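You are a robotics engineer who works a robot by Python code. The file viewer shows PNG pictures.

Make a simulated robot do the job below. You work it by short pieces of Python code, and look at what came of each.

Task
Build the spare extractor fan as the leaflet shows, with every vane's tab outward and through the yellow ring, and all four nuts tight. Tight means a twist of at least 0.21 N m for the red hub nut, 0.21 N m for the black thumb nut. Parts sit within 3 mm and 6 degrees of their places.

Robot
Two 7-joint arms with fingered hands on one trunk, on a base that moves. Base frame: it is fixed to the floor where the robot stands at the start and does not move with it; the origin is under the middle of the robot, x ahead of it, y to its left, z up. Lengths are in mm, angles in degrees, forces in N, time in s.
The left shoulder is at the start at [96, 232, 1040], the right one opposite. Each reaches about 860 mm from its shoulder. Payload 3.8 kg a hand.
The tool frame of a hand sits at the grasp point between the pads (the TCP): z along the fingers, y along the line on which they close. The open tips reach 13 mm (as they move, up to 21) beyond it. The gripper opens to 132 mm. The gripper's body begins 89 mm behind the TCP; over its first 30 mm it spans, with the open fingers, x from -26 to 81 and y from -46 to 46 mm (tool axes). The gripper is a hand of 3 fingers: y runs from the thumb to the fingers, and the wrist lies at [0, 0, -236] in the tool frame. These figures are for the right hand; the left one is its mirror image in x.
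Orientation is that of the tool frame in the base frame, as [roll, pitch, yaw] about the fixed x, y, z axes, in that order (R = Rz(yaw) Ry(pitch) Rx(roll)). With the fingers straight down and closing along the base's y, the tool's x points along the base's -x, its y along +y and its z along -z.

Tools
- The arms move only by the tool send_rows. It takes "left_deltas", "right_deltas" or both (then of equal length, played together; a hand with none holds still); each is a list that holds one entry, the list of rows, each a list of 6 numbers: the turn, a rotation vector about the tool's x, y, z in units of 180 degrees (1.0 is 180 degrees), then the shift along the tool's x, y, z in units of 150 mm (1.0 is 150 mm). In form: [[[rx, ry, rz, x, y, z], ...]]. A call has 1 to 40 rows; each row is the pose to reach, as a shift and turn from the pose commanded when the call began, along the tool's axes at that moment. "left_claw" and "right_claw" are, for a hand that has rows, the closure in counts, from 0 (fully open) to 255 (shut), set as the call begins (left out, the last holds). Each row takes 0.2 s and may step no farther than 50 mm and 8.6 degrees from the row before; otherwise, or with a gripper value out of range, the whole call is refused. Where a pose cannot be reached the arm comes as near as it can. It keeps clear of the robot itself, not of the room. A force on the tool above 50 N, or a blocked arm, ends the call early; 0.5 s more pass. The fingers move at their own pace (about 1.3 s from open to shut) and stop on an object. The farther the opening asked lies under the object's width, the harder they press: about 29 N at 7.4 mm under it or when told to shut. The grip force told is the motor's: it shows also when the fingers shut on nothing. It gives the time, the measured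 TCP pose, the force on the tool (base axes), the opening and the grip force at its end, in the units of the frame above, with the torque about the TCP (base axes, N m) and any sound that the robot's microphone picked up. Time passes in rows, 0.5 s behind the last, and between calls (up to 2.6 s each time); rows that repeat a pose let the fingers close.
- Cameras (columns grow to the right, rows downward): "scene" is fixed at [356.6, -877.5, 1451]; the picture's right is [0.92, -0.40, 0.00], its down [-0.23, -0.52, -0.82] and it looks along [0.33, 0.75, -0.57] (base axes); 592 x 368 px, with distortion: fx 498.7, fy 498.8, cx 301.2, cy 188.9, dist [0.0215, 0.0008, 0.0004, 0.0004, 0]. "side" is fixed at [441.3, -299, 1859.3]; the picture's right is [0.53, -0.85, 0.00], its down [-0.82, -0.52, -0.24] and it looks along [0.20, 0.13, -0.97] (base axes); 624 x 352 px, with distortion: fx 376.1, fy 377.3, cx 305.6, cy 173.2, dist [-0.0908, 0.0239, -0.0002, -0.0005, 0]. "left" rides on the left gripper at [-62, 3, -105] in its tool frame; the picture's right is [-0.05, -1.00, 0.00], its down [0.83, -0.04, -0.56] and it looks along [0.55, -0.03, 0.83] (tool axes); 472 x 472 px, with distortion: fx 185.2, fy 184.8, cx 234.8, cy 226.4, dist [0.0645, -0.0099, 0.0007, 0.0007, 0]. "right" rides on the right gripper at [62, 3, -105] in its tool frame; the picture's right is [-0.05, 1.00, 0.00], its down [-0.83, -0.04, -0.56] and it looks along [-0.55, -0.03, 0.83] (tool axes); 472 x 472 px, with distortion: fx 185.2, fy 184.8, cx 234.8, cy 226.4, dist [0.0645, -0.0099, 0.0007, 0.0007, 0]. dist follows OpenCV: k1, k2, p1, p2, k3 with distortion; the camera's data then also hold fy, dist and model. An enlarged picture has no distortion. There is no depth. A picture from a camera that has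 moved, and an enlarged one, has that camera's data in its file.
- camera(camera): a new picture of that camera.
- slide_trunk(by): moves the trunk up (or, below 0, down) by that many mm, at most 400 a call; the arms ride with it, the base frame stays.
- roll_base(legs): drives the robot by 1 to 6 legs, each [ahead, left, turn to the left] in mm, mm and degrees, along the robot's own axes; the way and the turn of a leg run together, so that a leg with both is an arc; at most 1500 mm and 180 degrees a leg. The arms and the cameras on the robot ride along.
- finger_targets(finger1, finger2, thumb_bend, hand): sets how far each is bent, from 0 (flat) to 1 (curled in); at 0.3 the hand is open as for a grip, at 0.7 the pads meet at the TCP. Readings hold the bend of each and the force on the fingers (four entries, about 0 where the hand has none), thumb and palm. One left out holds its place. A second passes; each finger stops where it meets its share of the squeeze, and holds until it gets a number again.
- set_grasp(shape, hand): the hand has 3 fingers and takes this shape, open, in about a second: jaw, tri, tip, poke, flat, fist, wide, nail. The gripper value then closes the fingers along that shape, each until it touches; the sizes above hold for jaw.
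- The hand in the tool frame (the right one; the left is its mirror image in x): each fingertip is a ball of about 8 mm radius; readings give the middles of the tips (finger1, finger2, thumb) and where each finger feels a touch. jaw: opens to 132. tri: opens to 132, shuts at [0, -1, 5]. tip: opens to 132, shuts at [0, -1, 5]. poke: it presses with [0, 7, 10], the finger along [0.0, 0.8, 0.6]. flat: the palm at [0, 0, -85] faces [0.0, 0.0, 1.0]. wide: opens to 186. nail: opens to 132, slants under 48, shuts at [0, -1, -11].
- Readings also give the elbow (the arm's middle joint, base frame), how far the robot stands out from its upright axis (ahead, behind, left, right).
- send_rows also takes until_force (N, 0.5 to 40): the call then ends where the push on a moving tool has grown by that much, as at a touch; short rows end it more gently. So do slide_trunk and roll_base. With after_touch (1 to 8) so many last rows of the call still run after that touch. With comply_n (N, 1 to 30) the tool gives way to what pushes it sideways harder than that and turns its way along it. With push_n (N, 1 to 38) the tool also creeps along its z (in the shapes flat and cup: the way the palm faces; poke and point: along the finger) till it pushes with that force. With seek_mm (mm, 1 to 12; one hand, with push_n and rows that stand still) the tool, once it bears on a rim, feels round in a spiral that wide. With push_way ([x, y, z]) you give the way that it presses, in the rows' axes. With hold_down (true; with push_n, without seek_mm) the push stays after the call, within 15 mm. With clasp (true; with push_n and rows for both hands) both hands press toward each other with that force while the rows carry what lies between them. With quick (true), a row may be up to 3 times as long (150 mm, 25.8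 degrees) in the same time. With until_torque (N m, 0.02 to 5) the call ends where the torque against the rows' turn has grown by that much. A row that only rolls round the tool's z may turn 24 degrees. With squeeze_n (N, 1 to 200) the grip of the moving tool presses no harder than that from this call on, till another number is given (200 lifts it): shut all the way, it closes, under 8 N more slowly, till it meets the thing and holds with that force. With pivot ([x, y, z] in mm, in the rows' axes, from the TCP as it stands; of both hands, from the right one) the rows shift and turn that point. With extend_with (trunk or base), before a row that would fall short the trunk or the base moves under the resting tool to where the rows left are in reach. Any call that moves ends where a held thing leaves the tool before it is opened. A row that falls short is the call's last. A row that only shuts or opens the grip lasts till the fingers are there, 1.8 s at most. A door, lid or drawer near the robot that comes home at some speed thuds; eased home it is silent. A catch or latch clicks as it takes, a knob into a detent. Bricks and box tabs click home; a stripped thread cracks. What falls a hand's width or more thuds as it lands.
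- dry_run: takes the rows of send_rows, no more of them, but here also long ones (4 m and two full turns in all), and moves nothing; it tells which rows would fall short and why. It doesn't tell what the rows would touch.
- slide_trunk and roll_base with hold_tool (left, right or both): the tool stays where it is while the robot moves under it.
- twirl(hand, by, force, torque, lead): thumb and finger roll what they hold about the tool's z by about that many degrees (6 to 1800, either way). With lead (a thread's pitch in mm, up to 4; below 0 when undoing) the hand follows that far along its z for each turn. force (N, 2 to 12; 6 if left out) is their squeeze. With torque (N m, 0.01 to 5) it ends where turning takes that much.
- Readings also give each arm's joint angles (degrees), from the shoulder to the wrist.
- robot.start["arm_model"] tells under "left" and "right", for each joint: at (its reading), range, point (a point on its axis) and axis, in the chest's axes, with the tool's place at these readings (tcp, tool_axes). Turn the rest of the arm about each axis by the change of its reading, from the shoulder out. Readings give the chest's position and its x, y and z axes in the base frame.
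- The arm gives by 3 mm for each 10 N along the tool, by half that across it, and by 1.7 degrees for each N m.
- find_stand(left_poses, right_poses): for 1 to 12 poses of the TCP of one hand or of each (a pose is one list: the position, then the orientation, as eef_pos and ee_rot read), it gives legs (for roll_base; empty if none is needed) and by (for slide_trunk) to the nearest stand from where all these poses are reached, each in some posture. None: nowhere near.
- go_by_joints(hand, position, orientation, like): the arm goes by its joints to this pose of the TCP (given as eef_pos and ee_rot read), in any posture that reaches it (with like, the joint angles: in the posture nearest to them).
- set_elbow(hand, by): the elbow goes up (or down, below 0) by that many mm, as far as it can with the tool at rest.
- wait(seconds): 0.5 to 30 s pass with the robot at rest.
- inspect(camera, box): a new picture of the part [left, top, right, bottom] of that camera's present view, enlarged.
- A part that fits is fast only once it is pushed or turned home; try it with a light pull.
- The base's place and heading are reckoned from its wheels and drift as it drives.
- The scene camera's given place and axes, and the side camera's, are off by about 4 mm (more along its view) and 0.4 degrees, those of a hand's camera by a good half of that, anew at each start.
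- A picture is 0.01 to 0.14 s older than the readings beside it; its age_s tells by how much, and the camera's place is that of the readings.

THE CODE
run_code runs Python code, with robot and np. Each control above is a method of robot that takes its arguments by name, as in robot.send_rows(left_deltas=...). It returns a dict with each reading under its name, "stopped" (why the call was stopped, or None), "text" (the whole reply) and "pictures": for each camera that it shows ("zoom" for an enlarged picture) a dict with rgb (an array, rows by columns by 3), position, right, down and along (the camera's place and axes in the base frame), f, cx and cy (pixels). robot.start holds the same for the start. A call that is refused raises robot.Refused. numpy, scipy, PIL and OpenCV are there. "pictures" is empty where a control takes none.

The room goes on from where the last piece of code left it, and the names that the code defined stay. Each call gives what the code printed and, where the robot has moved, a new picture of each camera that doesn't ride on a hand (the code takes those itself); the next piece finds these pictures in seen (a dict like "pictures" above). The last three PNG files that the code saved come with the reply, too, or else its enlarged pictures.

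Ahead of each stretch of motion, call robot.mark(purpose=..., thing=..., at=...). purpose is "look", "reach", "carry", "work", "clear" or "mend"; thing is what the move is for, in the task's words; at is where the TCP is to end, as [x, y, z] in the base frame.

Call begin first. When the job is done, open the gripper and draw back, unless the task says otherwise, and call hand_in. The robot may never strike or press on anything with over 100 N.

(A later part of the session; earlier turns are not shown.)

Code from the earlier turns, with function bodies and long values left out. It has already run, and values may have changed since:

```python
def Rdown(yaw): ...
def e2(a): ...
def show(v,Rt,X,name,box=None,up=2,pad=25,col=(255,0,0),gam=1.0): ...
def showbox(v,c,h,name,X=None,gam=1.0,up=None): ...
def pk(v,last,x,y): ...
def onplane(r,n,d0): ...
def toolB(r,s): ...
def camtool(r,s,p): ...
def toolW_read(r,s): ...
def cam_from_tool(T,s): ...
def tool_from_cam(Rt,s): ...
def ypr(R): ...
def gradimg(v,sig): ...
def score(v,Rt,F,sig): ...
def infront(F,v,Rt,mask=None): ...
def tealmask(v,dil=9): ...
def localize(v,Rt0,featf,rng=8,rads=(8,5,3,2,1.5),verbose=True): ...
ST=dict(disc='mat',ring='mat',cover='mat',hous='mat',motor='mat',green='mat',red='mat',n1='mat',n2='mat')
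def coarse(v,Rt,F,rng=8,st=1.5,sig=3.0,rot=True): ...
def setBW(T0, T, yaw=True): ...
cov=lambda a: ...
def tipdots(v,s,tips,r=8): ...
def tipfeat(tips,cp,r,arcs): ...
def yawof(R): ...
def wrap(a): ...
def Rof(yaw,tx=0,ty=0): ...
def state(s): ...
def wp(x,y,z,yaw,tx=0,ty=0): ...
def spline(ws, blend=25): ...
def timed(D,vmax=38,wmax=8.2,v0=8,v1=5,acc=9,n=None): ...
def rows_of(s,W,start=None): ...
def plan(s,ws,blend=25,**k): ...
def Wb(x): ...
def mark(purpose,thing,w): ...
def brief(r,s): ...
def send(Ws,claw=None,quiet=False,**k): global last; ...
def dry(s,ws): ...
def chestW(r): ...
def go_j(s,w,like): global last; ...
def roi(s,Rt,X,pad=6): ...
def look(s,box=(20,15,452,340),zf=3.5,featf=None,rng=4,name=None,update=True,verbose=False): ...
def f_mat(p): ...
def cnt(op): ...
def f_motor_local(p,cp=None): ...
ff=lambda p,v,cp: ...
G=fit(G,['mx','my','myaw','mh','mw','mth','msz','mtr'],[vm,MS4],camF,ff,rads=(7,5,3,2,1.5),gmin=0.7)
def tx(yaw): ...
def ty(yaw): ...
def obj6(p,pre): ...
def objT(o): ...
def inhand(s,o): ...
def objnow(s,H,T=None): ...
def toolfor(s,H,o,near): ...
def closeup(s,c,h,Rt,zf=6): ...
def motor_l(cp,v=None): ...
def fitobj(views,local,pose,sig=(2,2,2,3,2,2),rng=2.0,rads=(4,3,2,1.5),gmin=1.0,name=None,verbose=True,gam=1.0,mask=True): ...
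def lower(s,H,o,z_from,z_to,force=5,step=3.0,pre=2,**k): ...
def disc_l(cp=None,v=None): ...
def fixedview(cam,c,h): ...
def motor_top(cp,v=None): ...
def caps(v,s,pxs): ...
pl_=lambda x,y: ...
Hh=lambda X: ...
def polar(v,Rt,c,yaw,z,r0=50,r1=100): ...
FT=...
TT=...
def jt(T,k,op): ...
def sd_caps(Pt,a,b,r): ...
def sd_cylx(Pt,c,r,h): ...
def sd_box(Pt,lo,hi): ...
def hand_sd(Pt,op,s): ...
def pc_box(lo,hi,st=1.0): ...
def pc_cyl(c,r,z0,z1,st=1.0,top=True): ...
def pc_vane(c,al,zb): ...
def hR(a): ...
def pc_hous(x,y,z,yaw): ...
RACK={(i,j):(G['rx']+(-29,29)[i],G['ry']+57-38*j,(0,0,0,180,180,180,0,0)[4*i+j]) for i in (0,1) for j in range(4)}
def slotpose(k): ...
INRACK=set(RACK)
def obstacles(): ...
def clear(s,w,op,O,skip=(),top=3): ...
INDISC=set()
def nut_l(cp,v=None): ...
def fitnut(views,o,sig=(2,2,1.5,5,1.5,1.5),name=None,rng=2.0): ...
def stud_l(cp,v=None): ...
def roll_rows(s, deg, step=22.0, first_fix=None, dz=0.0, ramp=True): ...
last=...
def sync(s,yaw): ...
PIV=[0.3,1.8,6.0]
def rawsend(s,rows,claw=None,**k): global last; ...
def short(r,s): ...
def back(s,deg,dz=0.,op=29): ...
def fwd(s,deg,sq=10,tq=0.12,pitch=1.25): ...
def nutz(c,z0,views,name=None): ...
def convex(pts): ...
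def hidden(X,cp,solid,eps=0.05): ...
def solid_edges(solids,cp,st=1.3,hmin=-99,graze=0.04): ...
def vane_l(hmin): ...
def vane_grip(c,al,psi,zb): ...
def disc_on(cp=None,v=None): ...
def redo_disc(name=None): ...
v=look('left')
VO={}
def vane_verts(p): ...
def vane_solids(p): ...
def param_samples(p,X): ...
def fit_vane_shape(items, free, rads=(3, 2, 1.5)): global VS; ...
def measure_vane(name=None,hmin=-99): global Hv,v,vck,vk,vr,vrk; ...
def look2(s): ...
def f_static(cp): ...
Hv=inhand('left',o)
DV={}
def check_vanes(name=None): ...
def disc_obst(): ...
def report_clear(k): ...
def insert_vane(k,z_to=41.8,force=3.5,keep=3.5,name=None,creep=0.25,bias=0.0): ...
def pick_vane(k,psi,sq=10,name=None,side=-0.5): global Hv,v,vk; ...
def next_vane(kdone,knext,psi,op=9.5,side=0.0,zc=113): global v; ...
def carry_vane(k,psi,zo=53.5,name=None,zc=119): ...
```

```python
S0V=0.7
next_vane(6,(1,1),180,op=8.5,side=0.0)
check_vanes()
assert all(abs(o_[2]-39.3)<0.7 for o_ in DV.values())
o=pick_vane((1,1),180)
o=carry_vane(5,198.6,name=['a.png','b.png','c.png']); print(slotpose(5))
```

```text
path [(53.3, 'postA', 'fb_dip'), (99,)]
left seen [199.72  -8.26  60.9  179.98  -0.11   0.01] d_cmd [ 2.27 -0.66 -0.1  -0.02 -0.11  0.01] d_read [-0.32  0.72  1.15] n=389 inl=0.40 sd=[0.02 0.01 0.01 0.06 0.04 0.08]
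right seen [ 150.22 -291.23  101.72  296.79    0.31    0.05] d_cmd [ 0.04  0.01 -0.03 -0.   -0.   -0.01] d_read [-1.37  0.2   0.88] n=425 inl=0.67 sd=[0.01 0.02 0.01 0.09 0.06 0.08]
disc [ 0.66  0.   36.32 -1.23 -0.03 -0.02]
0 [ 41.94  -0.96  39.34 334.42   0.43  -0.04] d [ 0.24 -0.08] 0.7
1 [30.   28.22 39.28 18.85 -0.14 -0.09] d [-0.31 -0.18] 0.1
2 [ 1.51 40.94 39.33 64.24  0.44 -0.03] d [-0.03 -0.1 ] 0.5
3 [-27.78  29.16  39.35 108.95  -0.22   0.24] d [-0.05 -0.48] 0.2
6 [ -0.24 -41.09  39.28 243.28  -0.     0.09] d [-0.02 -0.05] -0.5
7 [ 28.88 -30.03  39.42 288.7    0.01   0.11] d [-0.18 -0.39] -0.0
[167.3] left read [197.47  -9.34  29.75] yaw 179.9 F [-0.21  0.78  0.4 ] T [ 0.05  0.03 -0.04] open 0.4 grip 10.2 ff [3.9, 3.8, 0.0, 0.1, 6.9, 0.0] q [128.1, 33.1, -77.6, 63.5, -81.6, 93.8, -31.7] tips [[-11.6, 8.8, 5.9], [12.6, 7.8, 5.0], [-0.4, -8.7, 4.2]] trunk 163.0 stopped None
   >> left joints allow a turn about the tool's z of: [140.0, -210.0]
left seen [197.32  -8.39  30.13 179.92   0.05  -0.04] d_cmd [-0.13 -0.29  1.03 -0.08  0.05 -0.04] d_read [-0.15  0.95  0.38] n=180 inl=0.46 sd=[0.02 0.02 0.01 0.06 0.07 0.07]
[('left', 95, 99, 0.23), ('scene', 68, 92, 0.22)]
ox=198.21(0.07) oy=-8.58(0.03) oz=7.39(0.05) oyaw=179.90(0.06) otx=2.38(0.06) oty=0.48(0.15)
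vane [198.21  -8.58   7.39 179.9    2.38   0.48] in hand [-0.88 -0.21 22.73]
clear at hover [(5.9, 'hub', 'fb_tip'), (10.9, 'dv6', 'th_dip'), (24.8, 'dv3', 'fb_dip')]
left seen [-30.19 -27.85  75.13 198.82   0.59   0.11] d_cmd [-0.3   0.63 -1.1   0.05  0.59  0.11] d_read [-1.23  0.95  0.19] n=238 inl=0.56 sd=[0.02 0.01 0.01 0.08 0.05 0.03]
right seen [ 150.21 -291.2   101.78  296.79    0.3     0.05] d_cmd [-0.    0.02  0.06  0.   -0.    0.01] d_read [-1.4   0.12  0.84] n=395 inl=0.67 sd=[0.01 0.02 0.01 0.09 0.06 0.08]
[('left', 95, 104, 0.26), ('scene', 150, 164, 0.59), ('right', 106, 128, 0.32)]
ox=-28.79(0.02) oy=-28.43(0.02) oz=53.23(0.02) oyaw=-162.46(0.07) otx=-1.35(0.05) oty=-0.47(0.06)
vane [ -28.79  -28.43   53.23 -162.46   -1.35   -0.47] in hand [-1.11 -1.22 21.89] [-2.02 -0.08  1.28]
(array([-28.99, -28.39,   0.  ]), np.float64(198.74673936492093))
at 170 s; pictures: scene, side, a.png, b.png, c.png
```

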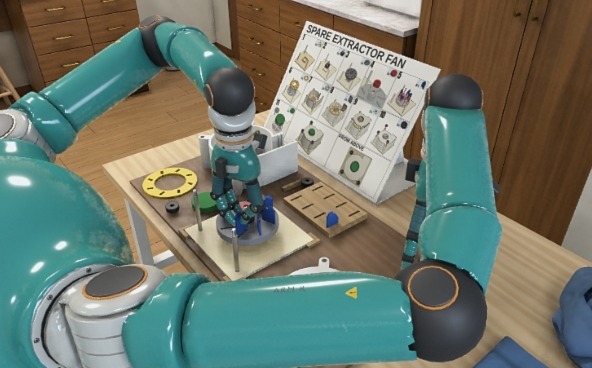

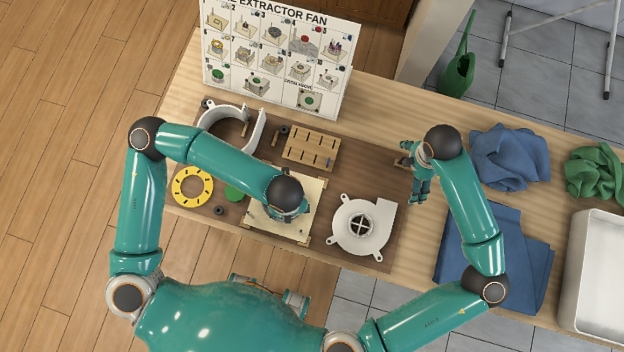

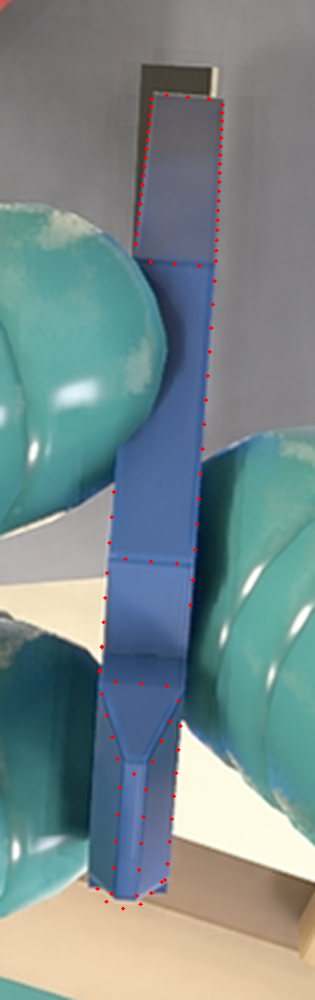

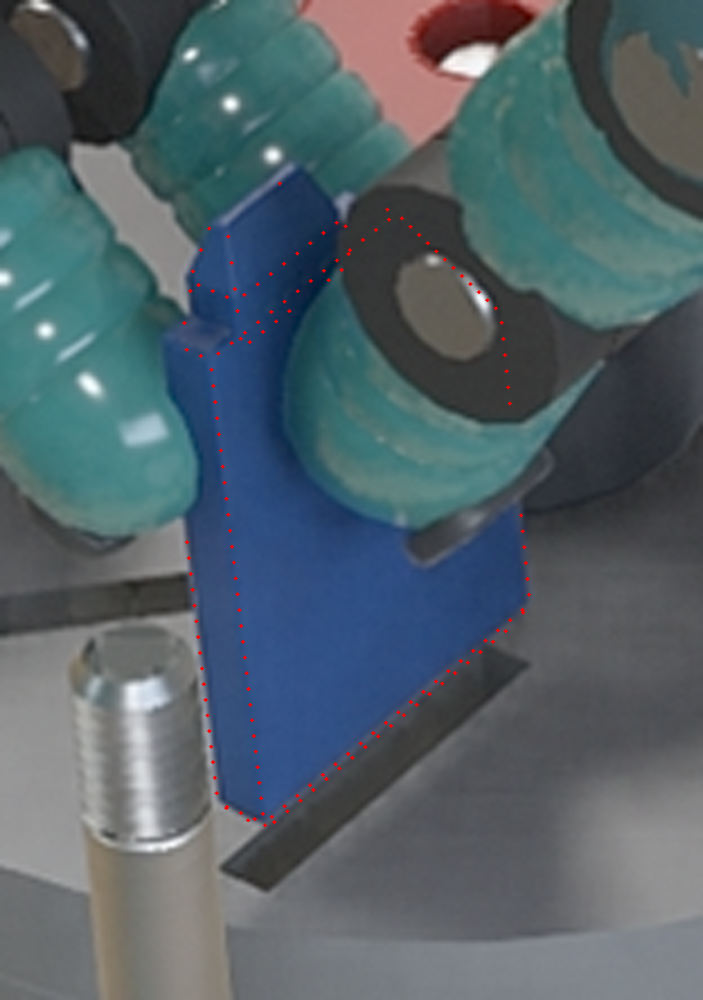

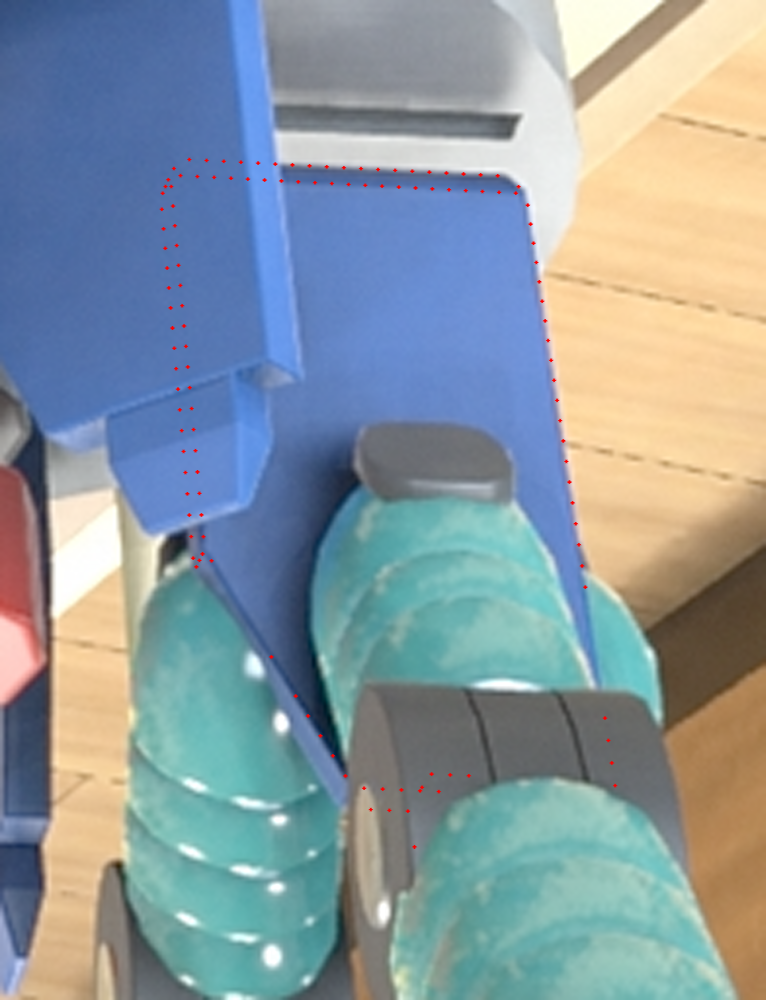

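```python
o=insert_vane(5,z_to=41.3,name=['a.png','b.png'])
c,al=slotpose(4); INDISC.add(5); O=disc_obst(); INDISC.discard(5)
for hg in (17,18):
  for zo in (41.5,43):
    for s0 in (1.0,1.8):
        cc=c+s0*e2(al)+0.4*ty(al); w=wp(cc[0],cc[1],zo+hg+4.0,al); w2=w.copy(); w2[:3]-=0.8*ty(al)
        print(hg,zo,s0,clear('left',w,1,O,top=2),clear('left',w2,8,O,top=3))
```

```text
roll 2.0 [-30.27 -28.18  63.19 200.02   0.01  -0.03] [(3.3, 'hub', 'fb_dip'), (4.4, 'dv6', 'th_dip')] [(4.2, 'dv6', 'th_dip'), (4.4, 'hub', 'fb_dip')]
[172.1] left read [-30.04 -28.62  64.25] yaw -160.3 F [-0.4   0.83  0.2 ] T [-0.   -0.01  0.01] open 0.4 grip 9.8 ff [4.7, 4.7, 0.0, 0.0, 8.9, 0.0] q [136.0, 42.4, -75.2, 113.7, -70.8, 88.6, 30.9] tips [[-12.6, 7.3, 4.8], [12.6, 7.8, 5.0], [-0.6, -8.4, 4.2]] trunk 163.0 stopped None
   >> left joints allow a turn about the tool's z of: [200.0, -160.0]
left seen [-30.48 -28.24  64.08 199.78  -0.08   0.05] d_cmd [-0.21 -0.06  0.89 -0.24 -0.09  0.08] d_read [-0.44  0.38 -0.16] n=221 inl=0.57 sd=[0.02 0.01 0.01 0.07 0.05 0.03]
right seen [ 150.27 -291.27  101.72  296.78    0.3     0.08] d_cmd [ 0.05 -0.07 -0.06 -0.01  0.    0.03] d_read [-1.32  0.15  0.88] n=386 inl=0.69 sd=[0.01 0.02 0.01 0.09 0.06 0.08]
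[('left', 81, 85, 0.19), ('scene', 72, 93, 0.73), ('right', 44, 70, 0.36)]
ox=-29.35(0.04) oy=-28.87(0.04) oz=42.35(0.03) oyaw=-160.93(0.10) otx=-1.43(0.08) oty=1.23(0.10)
vane [ -29.35  -28.87   42.35 -160.93   -1.43    1.23] in hand [-0.88 -0.96 21.73] [-0.88 -1.57  0.73]
slot [-28.99 -28.39   0.  ] 198.74673936492093
17 41.5 1.0 [(-0.8, 'dv3', 'fa_dip'), (2.5, 'hub', 'fb_dip')] [(-1.8, 'dv3', 'fa_dip'), (2.9, 'hub', 'fb_dip'), (3.5, 'dv5', 'th_dip')]
17 41.5 1.8 [(-0.5, 'dv3', 'fa_dip'), (3.3, 'hub', 'fb_dip')] [(-1.5, 'dv3', 'fa_dip'), (3.7, 'hub', 'fb_dip'), (4.2, 'dv5', 'th_dip')]
17 43 1.0 [(-0.5, 'dv3', 'fa_dip'), (2.9, 'hub', 'fb_dip')] [(-1.4, 'dv3', 'fa_dip'), (3.5, 'hub', 'fb_dip'), (4.6, 'dv5', 'th_dip')]
17 43 1.8 [(-0.1, 'dv3', 'fa_dip'), (3.7, 'hub', 'fb_dip')] [(-1.1, 'dv3', 'fa_dip'), (4.2, 'hub', 'fb_dip'), (5.1, 'dv5', 'th_dip')]
18 41.5 1.0 [(-0.7, 'dv3', 'fa_dip'), (2.7, 'hub', 'fb_dip')] [(-1.6, 'dv3', 'fa_dip'), (3.3, 'hub', 'fb_dip'), (4.2, 'dv5', 'th_dip')]
18 41.5 1.8 [(-0.3, 'dv3', 'fa_dip'), (3.5, 'hub', 'fb_dip')] [(-1.3, 'dv3', 'fa_dip'), (4.0, 'hub', 'fb_dip'), (4.8, 'dv5', 'th_dip')]
18 43 1.0 [(-0.3, 'dv3', 'fa_dip'), (3.4, 'hub', 'fb_dip')] [(-1.2, 'dv3', 'fa_dip'), (4.0, 'hub', 'fb_tip'), (4.9, 'dv5', 'th_dip')]
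18 43 1.8 [(0.1, 'dv3', 'fa_dip'), (4.1, 'hub', 'fb_dip')] [(-0.8, 'dv3', 'fa_dip'), (4.7, 'hub', 'fb_dip'), (5.6, 'dv5', 'th_dip')]
at 172 s; pictures: scene, side, a.png, b.png
```

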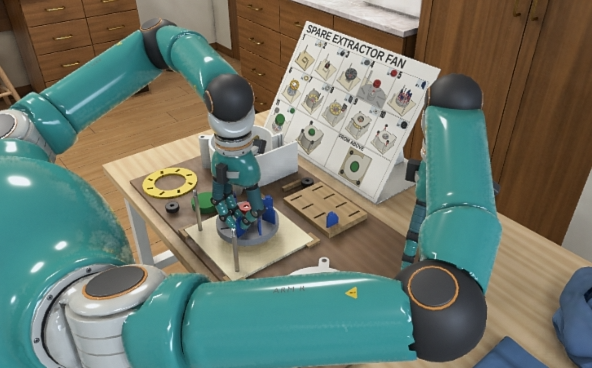

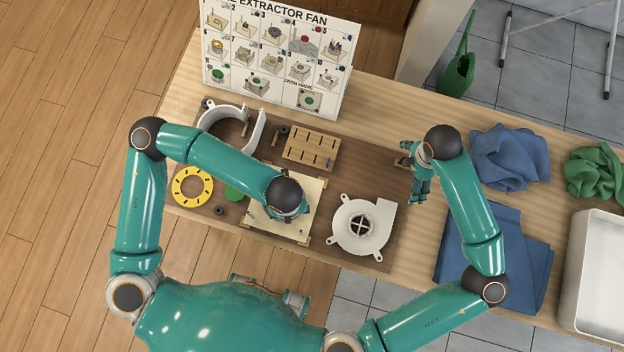

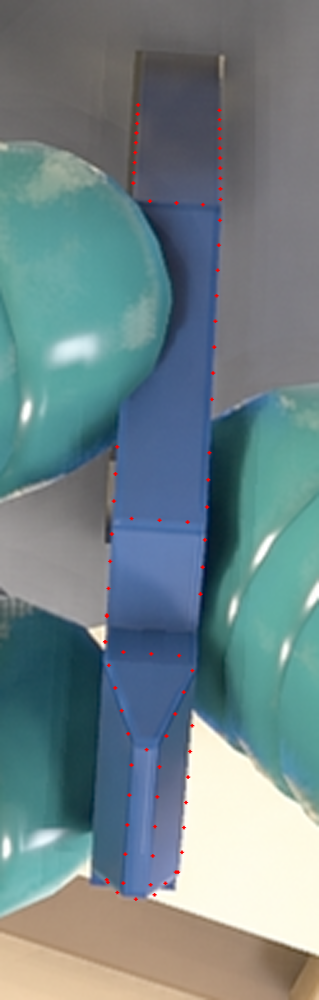

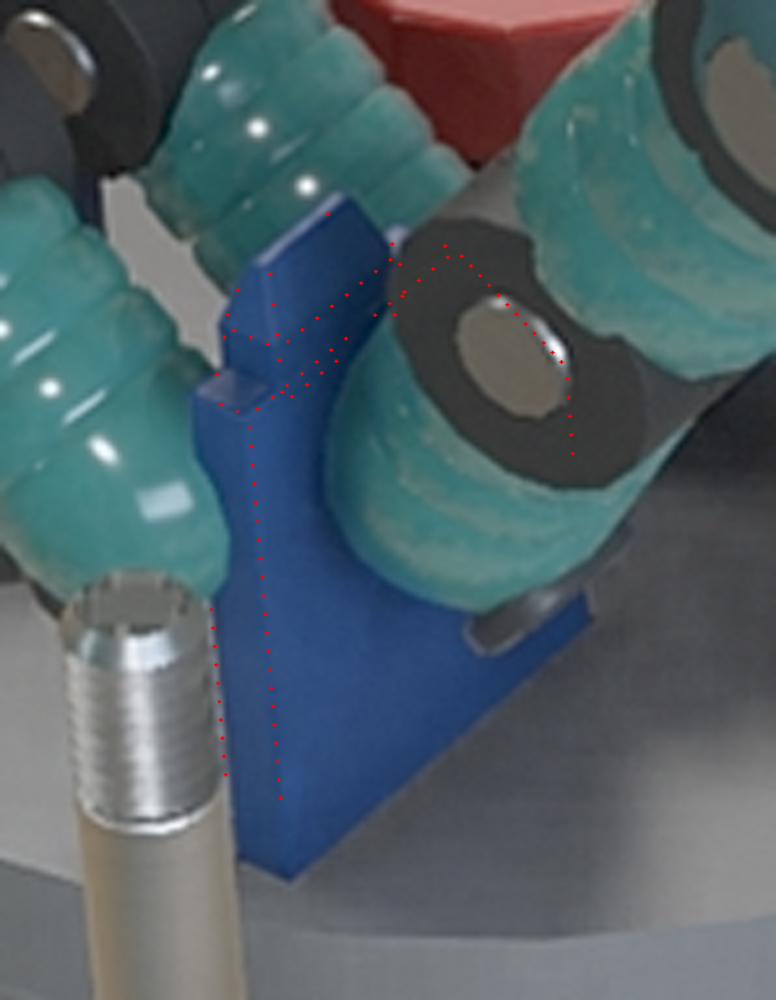

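```python
print(state('left')); print(state('right'))
```

```text
[-30.48 -28.24  64.08 199.78  -0.08   0.05]
[ 150.27 -291.27  101.72  296.78    0.3     0.08]
at 172 s; pictures: none, as the robot has not moved
```

```python
print(S0V, INRACK, VO[(0,3)], RACK[(0,3)])
S0V=1.3
next_vane(5,(0,3),180,op=8.5,side=0); check_vanes(name=['cv0.png',None,'cv2.png'])
```

```text
0.7 {(0, 3)} [140.05 -84.08   7.33 180.37  -0.19   0.03] (140.06814076915887, -84.17160370288302, 180)
path [(66.2, 'dv0', 'fa_dip'), (99,)]
left seen [138.84 -84.12  61.39 180.2   -0.14  -0.06] d_cmd [ 0.09 -0.44  0.39  0.2  -0.14 -0.06] d_read [ 1.55 -0.92  1.15] n=286 inl=0.66 sd=[0.01 0.01 0.01 0.05 0.04 0.04]
right seen [ 150.27 -291.15  101.74  296.8     0.3     0.06] d_cmd [ 0.01  0.12  0.02  0.02 -0.01 -0.01] d_read [-1.34  0.18  0.8 ] n=368 inl=0.64 sd=[0.01 0.02 0.01 0.1  0.06 0.08]
disc [ 0.66  0.02 36.33 -1.27 -0.06 -0.05]
0 [ 41.99  -1.03  39.34 334.49   0.29  -0.18] d [ 0.29 -0.14] 0.8
1 [29.99 28.18 39.31 18.86 -0.22 -0.15] d [-0.33 -0.22] 0.2
2 [ 1.49 40.92 39.35 64.33  0.28  0.  ] d [-0.07 -0.14] 0.6
3 [-27.76  29.1   39.42 108.88  -0.23   0.23] d [-0.04 -0.58] 0.2
5 [-29.3  -28.69  39.29 198.95  -0.59  -0.12] d [-0.28 -0.33] 0.2
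6 [ -0.26 -41.12  39.33 243.3    0.02   0.06] d [-0.01 -0.09] -0.4
7 [ 28.84 -30.05  39.47 288.69  -0.04   0.23] d [-0.19 -0.4 ] -0.0
at 176 s; pictures: scene, side, cv0.png, cv2.png
```

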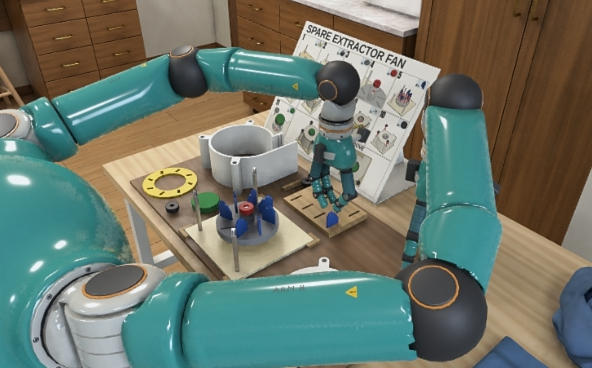

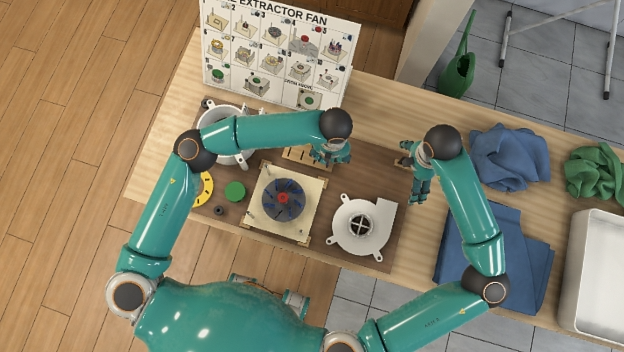

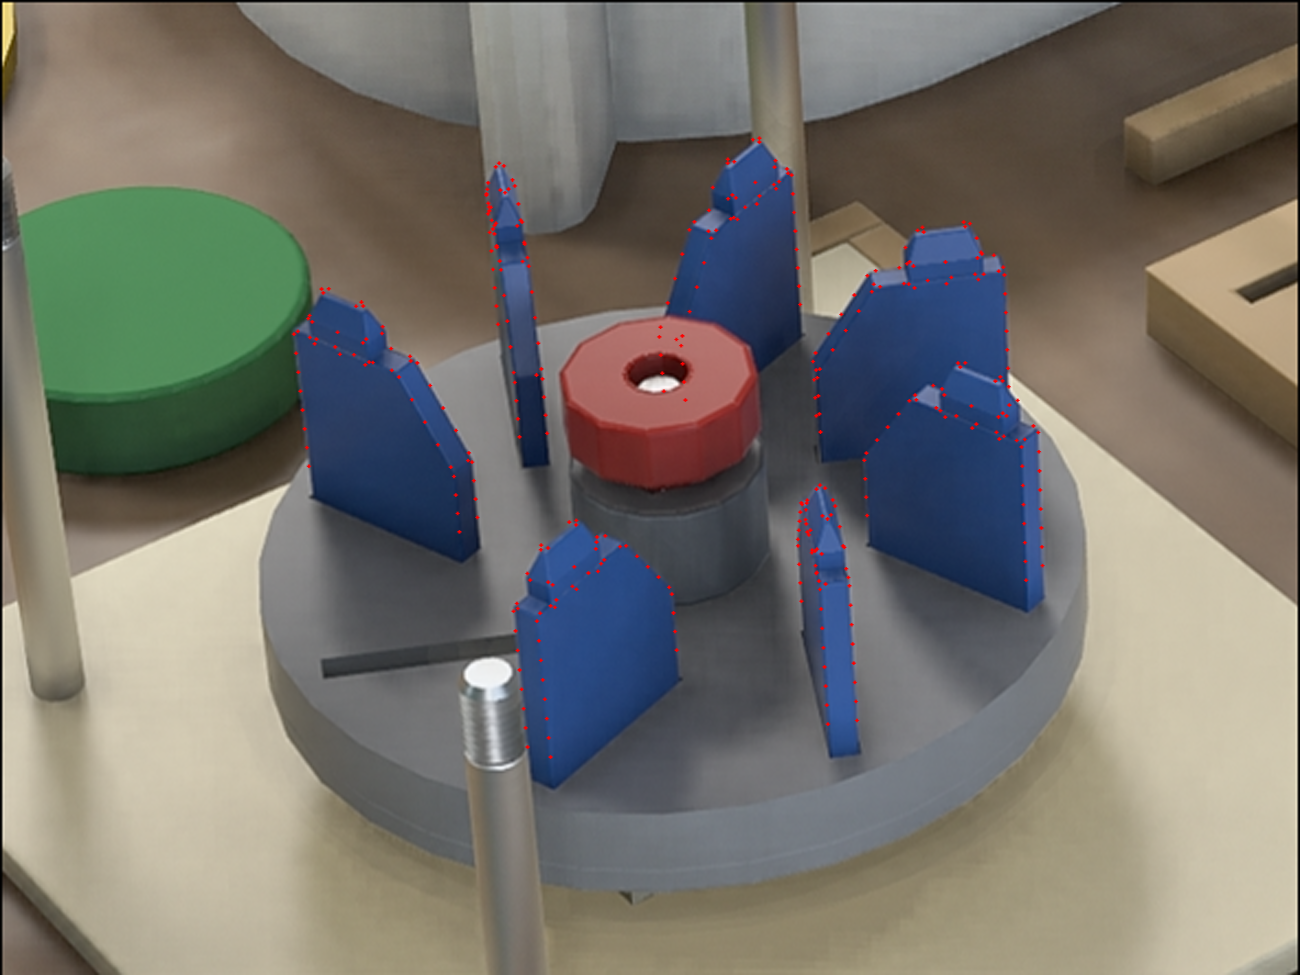

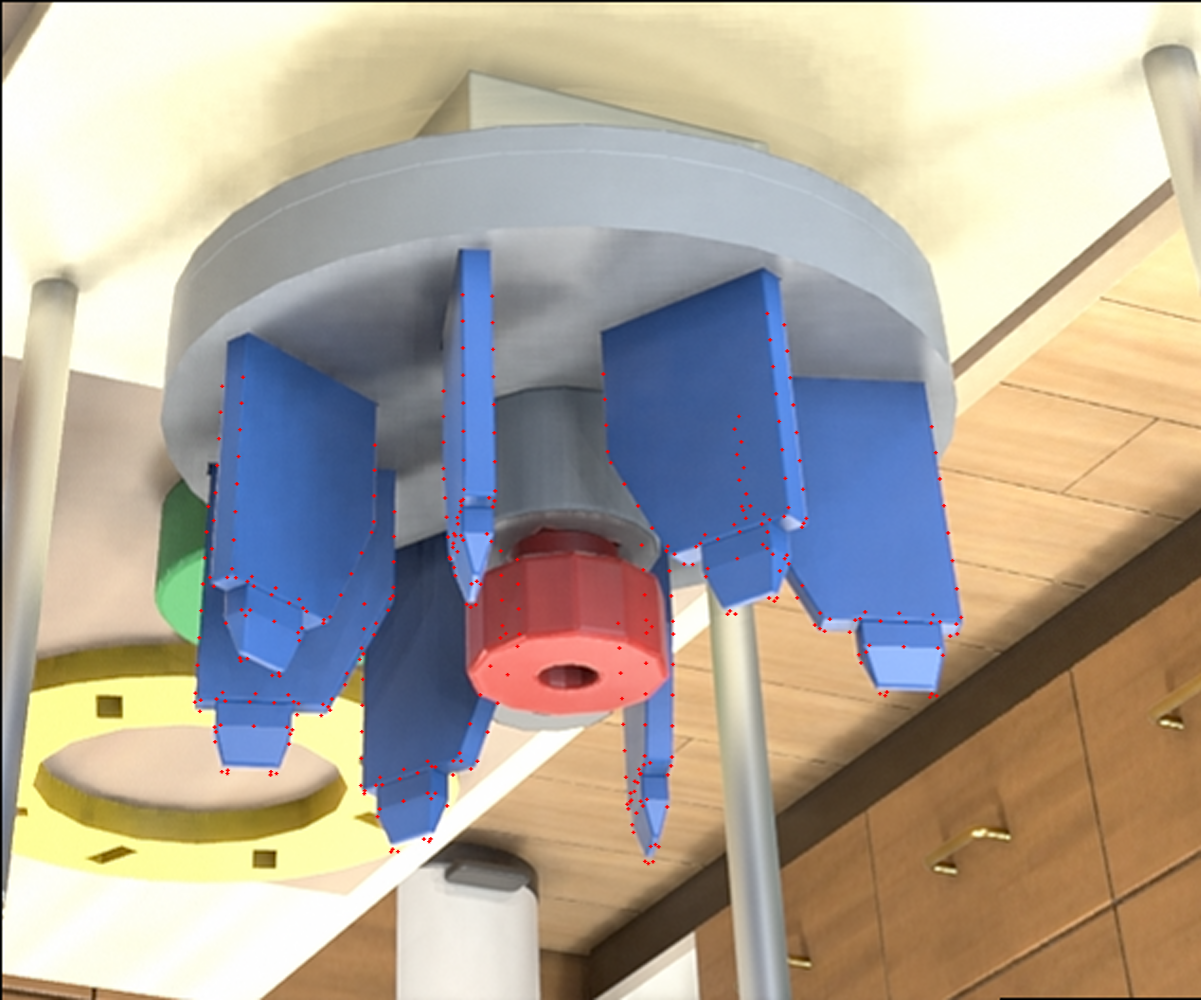

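```python
pick_vane((0,3),180); carry_vane(4,153.7,name=['a0.png','a1.png','a2.png'])
```

```text
[177.7] left read [138.39 -84.53  27.95] yaw 179.6 F [0.54 0.48 0.7 ] T [ 0.05 -0.    0.  ] open 0.2 grip 10.2 ff [4.1, 3.9, 0.1, 0.0, 7.3, 0.0] q [130.5, 26.2, -78.1, 68.7, -80.1, 92.1, -19.6] tips [[-13.0, 7.9, 5.9], [11.4, 8.1, 4.7], [-0.2, -9.5, 3.9]] trunk 163.0 stopped None
   >> left joints allow a turn about the tool's z of: [150.0, -220.0]
left seen [138.7  -84.04  28.9  179.73  -0.13  -0.04] d_cmd [-0.04  0.15 -0.2  -0.27 -0.13 -0.04] d_read [0.32 0.49 0.96] n=207 inl=0.61 sd=[0.01 0.01 0.01 0.04 0.04 0.04]
[('left', 100, 103, 0.27), ('scene', 71, 83, 0.31)]
ox=140.38(0.08) oy=-84.58(0.04) oz=7.46(0.05) oyaw=179.81(0.10) otx=0.70(0.09) oty=-0.42(0.17)
vane [140.38 -84.58   7.46 179.81   0.7   -0.42] in hand [-1.66 -0.49 21.45]
clear at hover [(6.2, 'hub', 'fb_tip'), (6.7, 'dv3', 'fa_dip'), (10.7, 'dv5', 'th_dip')]
left seen [-40.98   2.43  75.52 153.84   0.02   0.05] d_cmd [0.68 0.33 0.57 0.21 0.02 0.05] d_read [ 1.16 -0.13  1.77] n=235 inl=0.72 sd=[0.02 0.01 0.01 0.08 0.05 0.03]
right seen [ 150.35 -291.25  101.92  296.78    0.31    0.05] d_cmd [ 0.08 -0.1   0.17 -0.02  0.01 -0.02] d_read [-1.36  0.11  0.77] n=350 inl=0.69 sd=[0.01 0.02 0.01 0.09 0.06 0.08]
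[('left', 101, 109, 0.19), ('scene', 110, 149, 0.32), ('right', 96, 152, 0.72)]
ox=-40.22(0.02) oy=0.79(0.02) oz=54.12(0.02) oyaw=153.46(0.08) otx=-1.62(0.05) oty=0.05(0.06)
vane [-40.22   0.79  54.12 153.46  -1.62   0.05] in hand [-1.42 -1.14 21.39] [-1.47  0.72  0.37]
at 181 s; pictures: scene, side, a0.png, a1.png, a2.png
```

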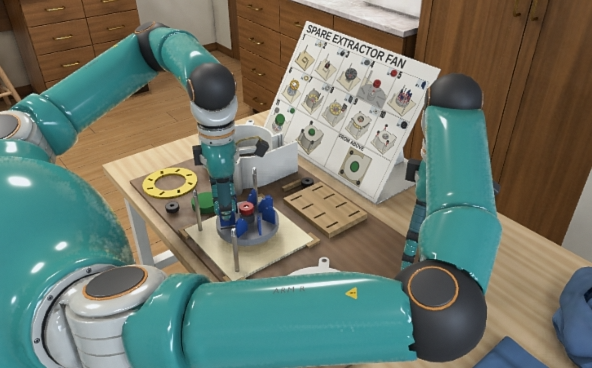

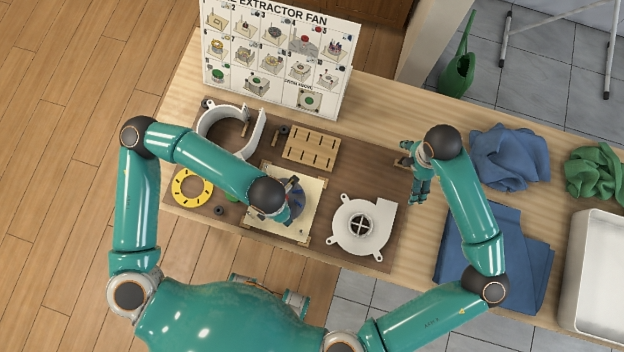

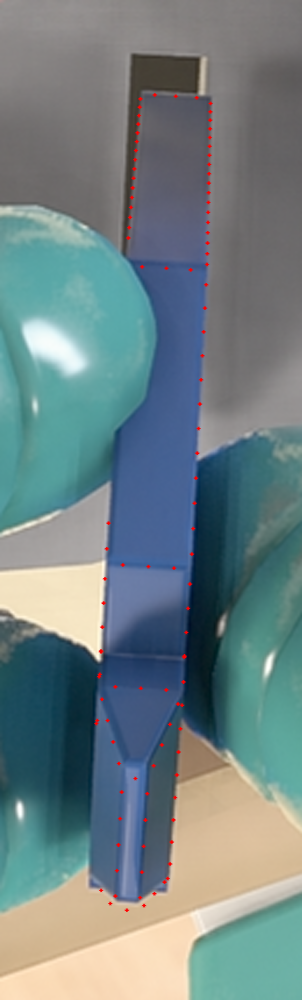

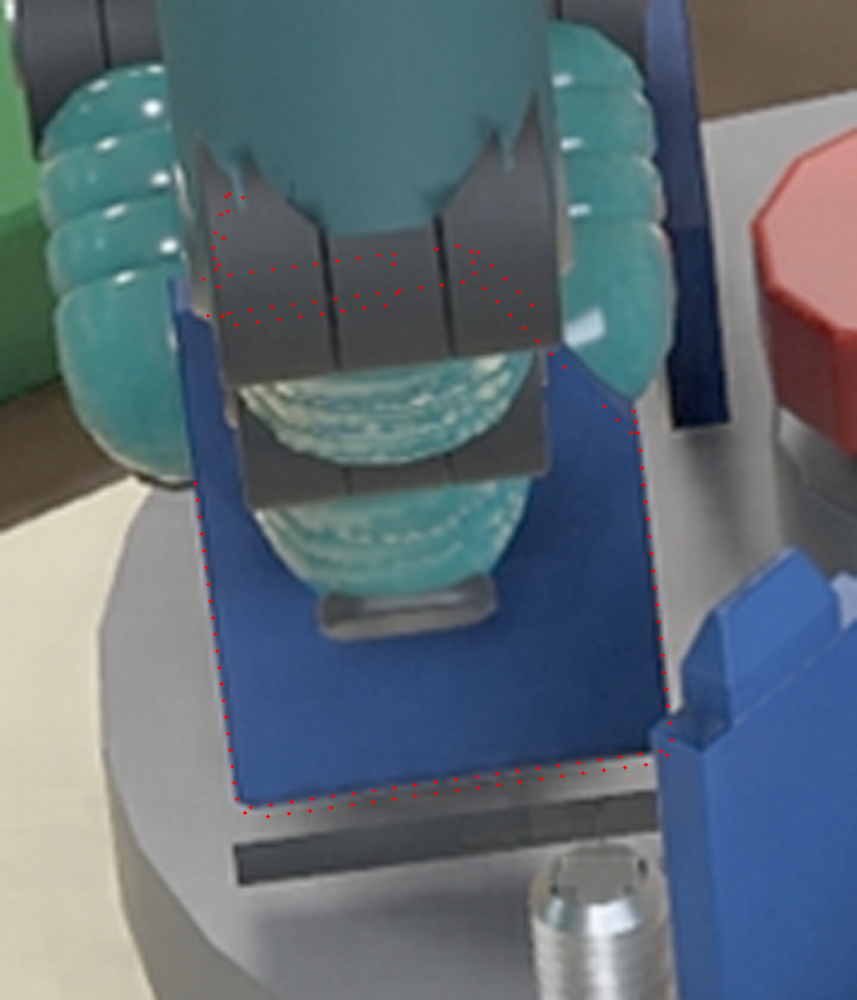

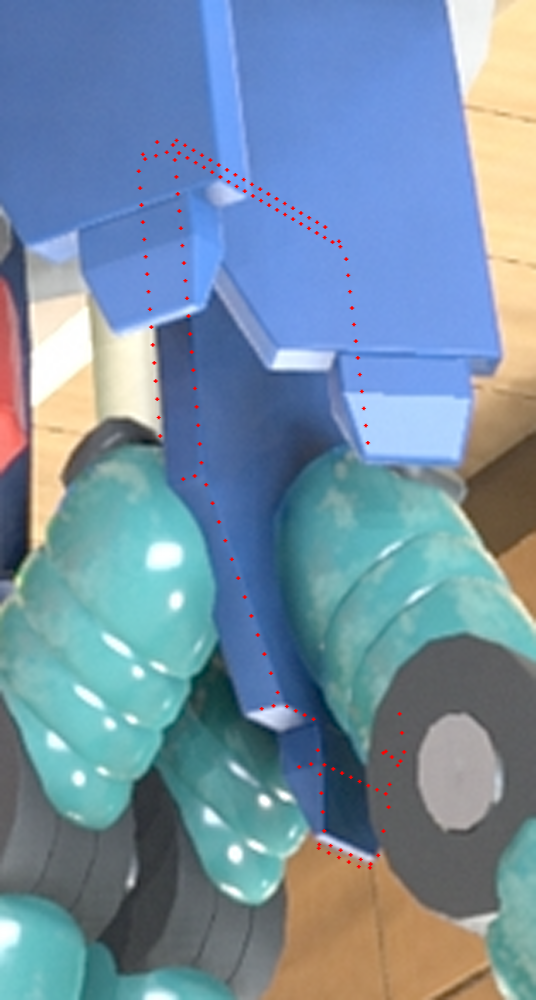

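```python
insert_vane(4,z_to=43,bias=-0.3,name=['a0.png','a1.png',None])
```

```text
roll 1.5 [-41.24   1.81  64.41 154.07   0.32   0.66] [(-0.3, 'dv3', 'fa_dip'), (3.2, 'hub', 'fb_dip')] [(-1.9, 'dv3', 'fa_dip'), (4.3, 'hub', 'fb_tip')]
[182.4] left read [-41.45   1.25  62.85] yaw 153.7 F [ 0.36 -0.2   0.1 ] T [ 0.02 -0.04  0.  ] open 0.0 grip 10.1 ff [4.9, 4.3, 0.0, 0.1, 8.9, 0.0] q [131.5, 46.0, -69.7, 119.4, -71.3, 92.9, -12.6] tips [[-12.6, 8.2, 5.6], [11.4, 8.1, 4.7], [-0.2, -9.5, 3.9]] trunk 163.0 stopped None
   >> left joints allow a turn about the tool's z of: [160.0, -200.0]
left seen [-41.34   1.62  64.7  153.86   0.38   0.4 ] d_cmd [-0.1  -0.19  0.3  -0.21  0.06 -0.26] d_read [0.11 0.38 1.86] n=226 inl=0.70 sd=[0.02 0.01 0.01 0.08 0.04 0.03]
right seen [ 150.29 -291.23  101.77  296.79    0.29    0.07] d_cmd [-0.06  0.02 -0.15  0.01 -0.03  0.03] d_read [-1.32  0.1   0.92] n=344 inl=0.69 sd=[0.01 0.02 0.01 0.1  0.06 0.08]
[('left', 88, 95, 0.35), ('scene', 66, 85, 0.49), ('right', 59, 97, 0.42)]
ox=-40.39(0.04) oy=0.71(0.04) oz=42.86(0.03) oyaw=153.58(0.12) otx=0.64(0.09) oty=-0.09(0.11)
vane [-40.39   0.71  42.86 153.58   0.64  -0.09] in hand [-1.45 -0.46 21.83] [0.45 0.33 0.28]
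slot [-40.39   0.93   0.  ] 153.70559462164684
at 182 s; pictures: scene, side, a0.png, a1.png
```

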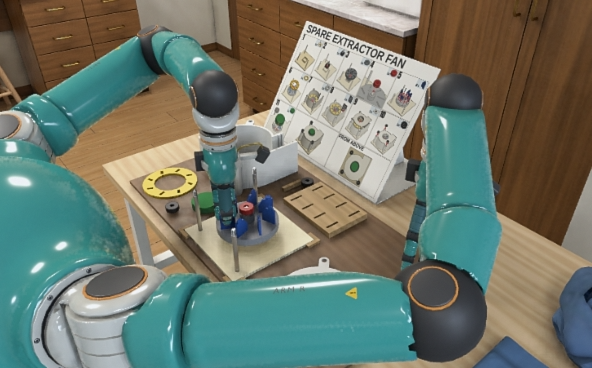

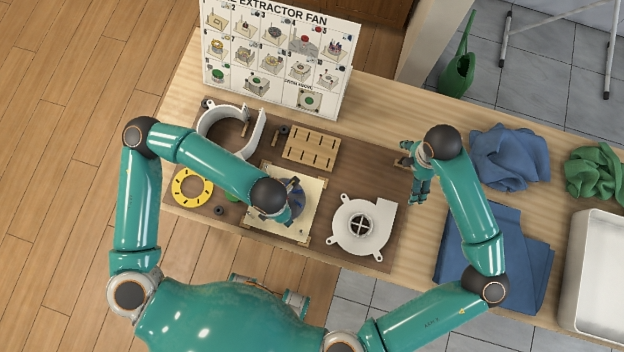

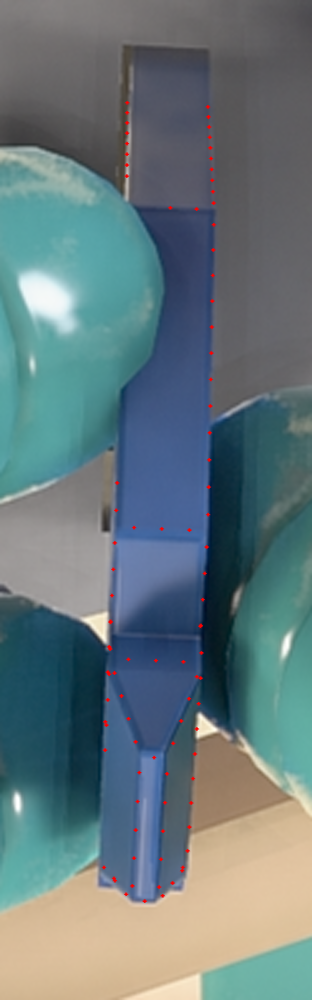

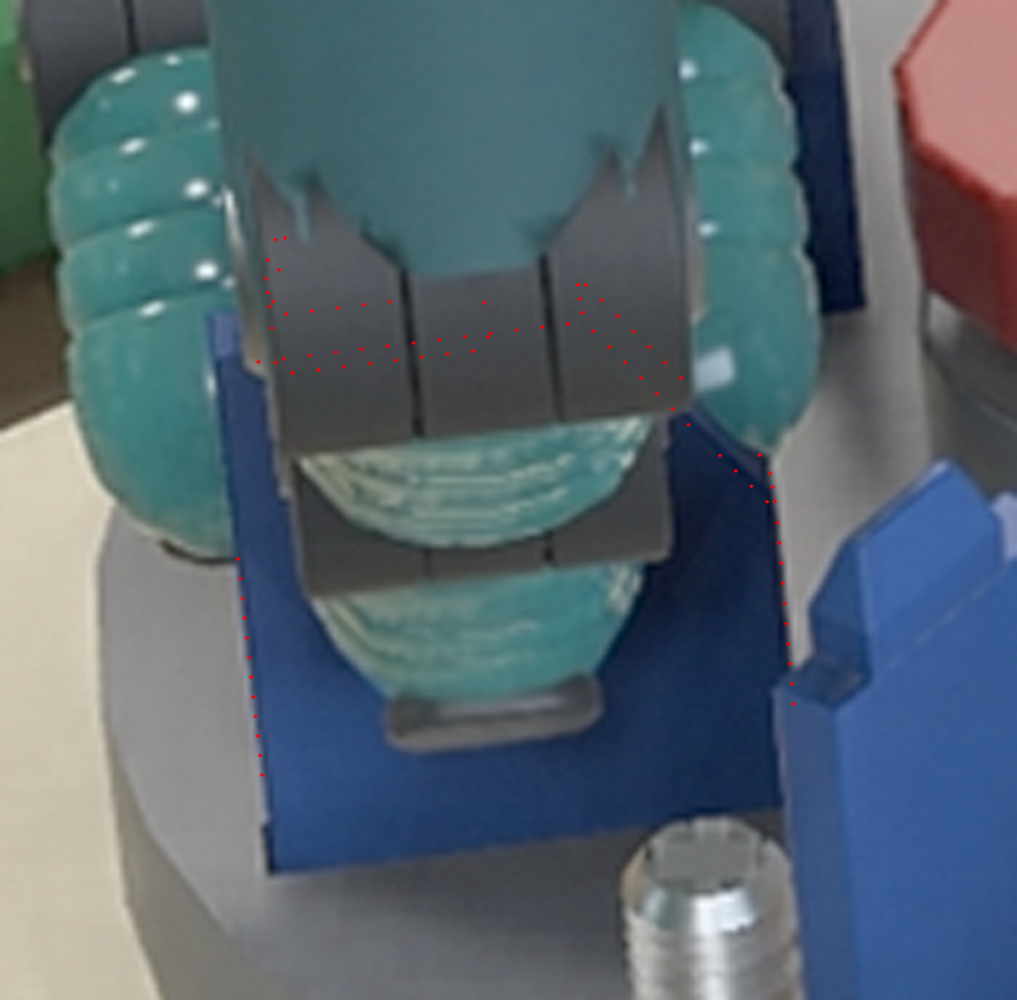

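```python
print({k:(round(float(x),2) if np.isscalar(x) else x) for k,x in G.items()}); print(ST); print(PIV)
```

```text
{'sx': -0.0, 'sy': 0.23, 'sh': 9.99, 'so': 25.76, 'si': 22.57, 'Ax': 62.16, 'Ay': 64.12, 'Bx': -65.95, 'By': 68.17, 'Cx': -70.01, 'Cy': -71.98, 'pr': 3.96, 'ph': 94.35, 'ptr': 2.98, 'dR': 58.81, 'dsr': 41.05, 'dsl': 14.26, 'dsw': 2.2, 'dsa': -25.02, 'dhh': 15.99, 'dhr': 13.75, 'dq': 6.22, 'dyaw': -1.27, 'dx': 0.66, 'dy': 0.02, 'dz': 36.16, 'yR': 58.78, 'yr': 34.3, 'yso': 5.47, 'ysl': 6.43, 'ysw': 2.93, 'yyaw': 0.09, 'yx': -35.11, 'yy': 260.56, 'yz': 0.29, 'chr': 4.8, 'cch': 6.49, 'cco': 32.85, 'cci': 29.54, 'cou': 88.23, 'cov': -84.12, 'cyaw': 0.01, 'cx': -0.83, 'cy': -216.4, 'cz': 8.1, 'hhr': 4.85, 'hyaw': 0.65, 'hx': 130.79, 'hy': 209.94, 'hz': 72.39, 'rx': 169.07, 'ry': -27.17, 'rz': 7.37, 'rhx': 50.97, 'rhy': 73.1, 'ryaw': -0.01, 'gx': -13.91, 'gy': 138.11, 'gz': 9.59, 'gR': 28.83, 'redx': 0.65, 'redy': 0.43, 'redz': 67.1, 'n1x': -76.66, 'n1y': 164.41, 'n1z': 9.52, 'n2x': 198.11, 'n2y': 64.69, 'n2z': 9.51, 'nhr': 4.37, 'side0': 0.04, 'side1': 0.08, 'side2': -0.01, 'side3': 1.58, 'side4': -1.16, 'side5': -2.55, 'scene0': -0.04, 'scene1': 0.04, 'scene2': -0.06, 'scene3': 1.62, 'scene4': 0.74, 'scene5': -1.87, '_sd': {'mx': np.float64(0.020706948582549532), 'my': np.float64(0.02830724203289237), 'myaw': np.float64(0.05282665724604148), 'mh': np.float64(0.11644197530249774), 'mw': np.float64(0.0209370087001404), 'mth': np.float64(0.09796502453521515), 'msz': np.float64(0.11049875431448467), 'mtr': np.float64(0.015792277097970098)}, 'mx': 0.38, 'my': -0.22, 'mz': 0.2, 'mh': 21.8, 'mw': 22.0, 'mth': 63.92, 'mtr': 2.95, 'myaw': 89.98, 'mx0': -105.0, 'mx1': 237.95, 'my0': -329.91, 'my1': 329.52, 'mtz': -5.5, 'qx': 196.8, 'qy': -294.4, 'qw': 23.0, 'qz': 69.8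, 'qt': 4.0, 'qyaw': 0.0, 'msz': 48.86, 'n3x': 206.5, 'n3y': 312.8, 'n3z': 9.5, 'nR': 14.0, 'nH': 9.8}
{'disc': 'on', 'ring': 'mat', 'cover': 'mat', 'hous': 'mat', 'motor': 'on', 'green': 'mat', 'red': 'on', 'n1': 'mat', 'n2': 'mat', 'n3': 'mat'}
[0.3, 1.8, 6.0]
at 182 s; pictures: none, as the robot has not moved
```

```python
print(FT); print(TT)
for op in (0,25,60,100,116,132):
    print(op,[np.round(jt(FT,j,op),1) for j in ('tip','dip','pip')],[np.round(jt(TT,j,op),1) for j in ('tip','dip','pip')])
print(last['right_finger tips'] if 'right_finger tips' in last else [k for k in last if k.startswith('right')])
vs=fixedview('scene',(-35,260,0),(70,70,15)); show(vs,vs['Rt'],None,'a0.png',box=[0,0,3000,3000],up=None)
vs2=fixedview('side',(-35,260,0),(70,70,15)); show(vs2,vs2['Rt'],None,'a1.png',box=[0,0,3000,3000],up=None)
vr=look2('right'); vq=closeup('right',(-35,260,0),(70,70,15),vr['Rt']); show(vq,vq['Rt'],None,'a2.png',box=[0,0,3000,3000],up=None)
```

```text
{'tip': [(8, 5), (16.6, 5), (27, 5), (34.8, 5), (74, 5)], 'dip': [(24, -13.3), (31.3, -13.9), (40.5, -15.3), (46.7, -16.1), (67.1, -21.2)], 'pip': [(36.5, -44), (42, -46), (48, -48.3), (51.6, -49.9), (54.6, -53.2)]}
{'tip': [(-9, 4), (-17.6, 3.6), (-28.5, 3.8), (-36.2, 4), (-75.5, 4.2)], 'dip': [(-21.3, -15.3), (-28, -16.2), (-36.5, -17.1), (-42.5, -17.7), (-70.4, -18.7)], 'pip': [(-41.8, -42.7), (-46.7, -45), (-52.3, -47.7), (-55.9, -49.4), (-56, -50.2)]}
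0 [array([8., 5.]), array([ 24. , -13.3]), array([ 36.5, -44. ])] [array([-9.,  4.]), array([-21.3, -15.3]), array([-41.8, -42.7])]
25 [array([20.2,  5. ]), array([ 34.5, -14.4]), array([ 44.1, -46.8])] [array([-21.4,   3.7]), array([-30.9, -16.5]), array([-48.6, -45.9])]
60 [array([37.8,  5. ]), array([ 48.3, -16.5]), array([ 51.8, -50.2])] [array([-39.2,   4. ]), array([-44.6, -17.8]), array([-55.9, -49.5])]
100 [array([57.9,  5. ]), array([ 58.7, -19.1]), array([ 53.4, -51.8])] [array([-59.4,   4.1]), array([-59. , -18.3]), array([-56. , -49.9])]
116 [array([66.,  5.]), array([ 62.9, -20.2]), array([ 54. , -52.5])] [array([-67.4,   4.2]), array([-64.7, -18.5]), array([-56., -50.])]
132 [array([74.,  5.]), array([ 67.1, -21.2]), array([ 54.6, -53.2])] [array([-75.5,   4.2]), array([-70.4, -18.7]), array([-56. , -50.2])]
['right_eef_pos', 'right_ee_rot', 'right_wrist_force', 'right_torque', 'right_opening', 'right_finger_force', 'right_shape', 'right_bend', 'right_finger forces', 'right_fingertips', 'right_joint angles', 'right_elbow']
right seen [ 150.3  -291.26  101.68  296.79    0.3     0.08] d_cmd [ 0.   -0.04 -0.08 -0.    0.02  0.  ] d_read [-1.31  0.06  0.84] n=346 inl=0.72 sd=[0.01 0.02 0.01 0.1  0.06 0.08]
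at 182 s; pictures: a0.png, a1.png, a2.png
```

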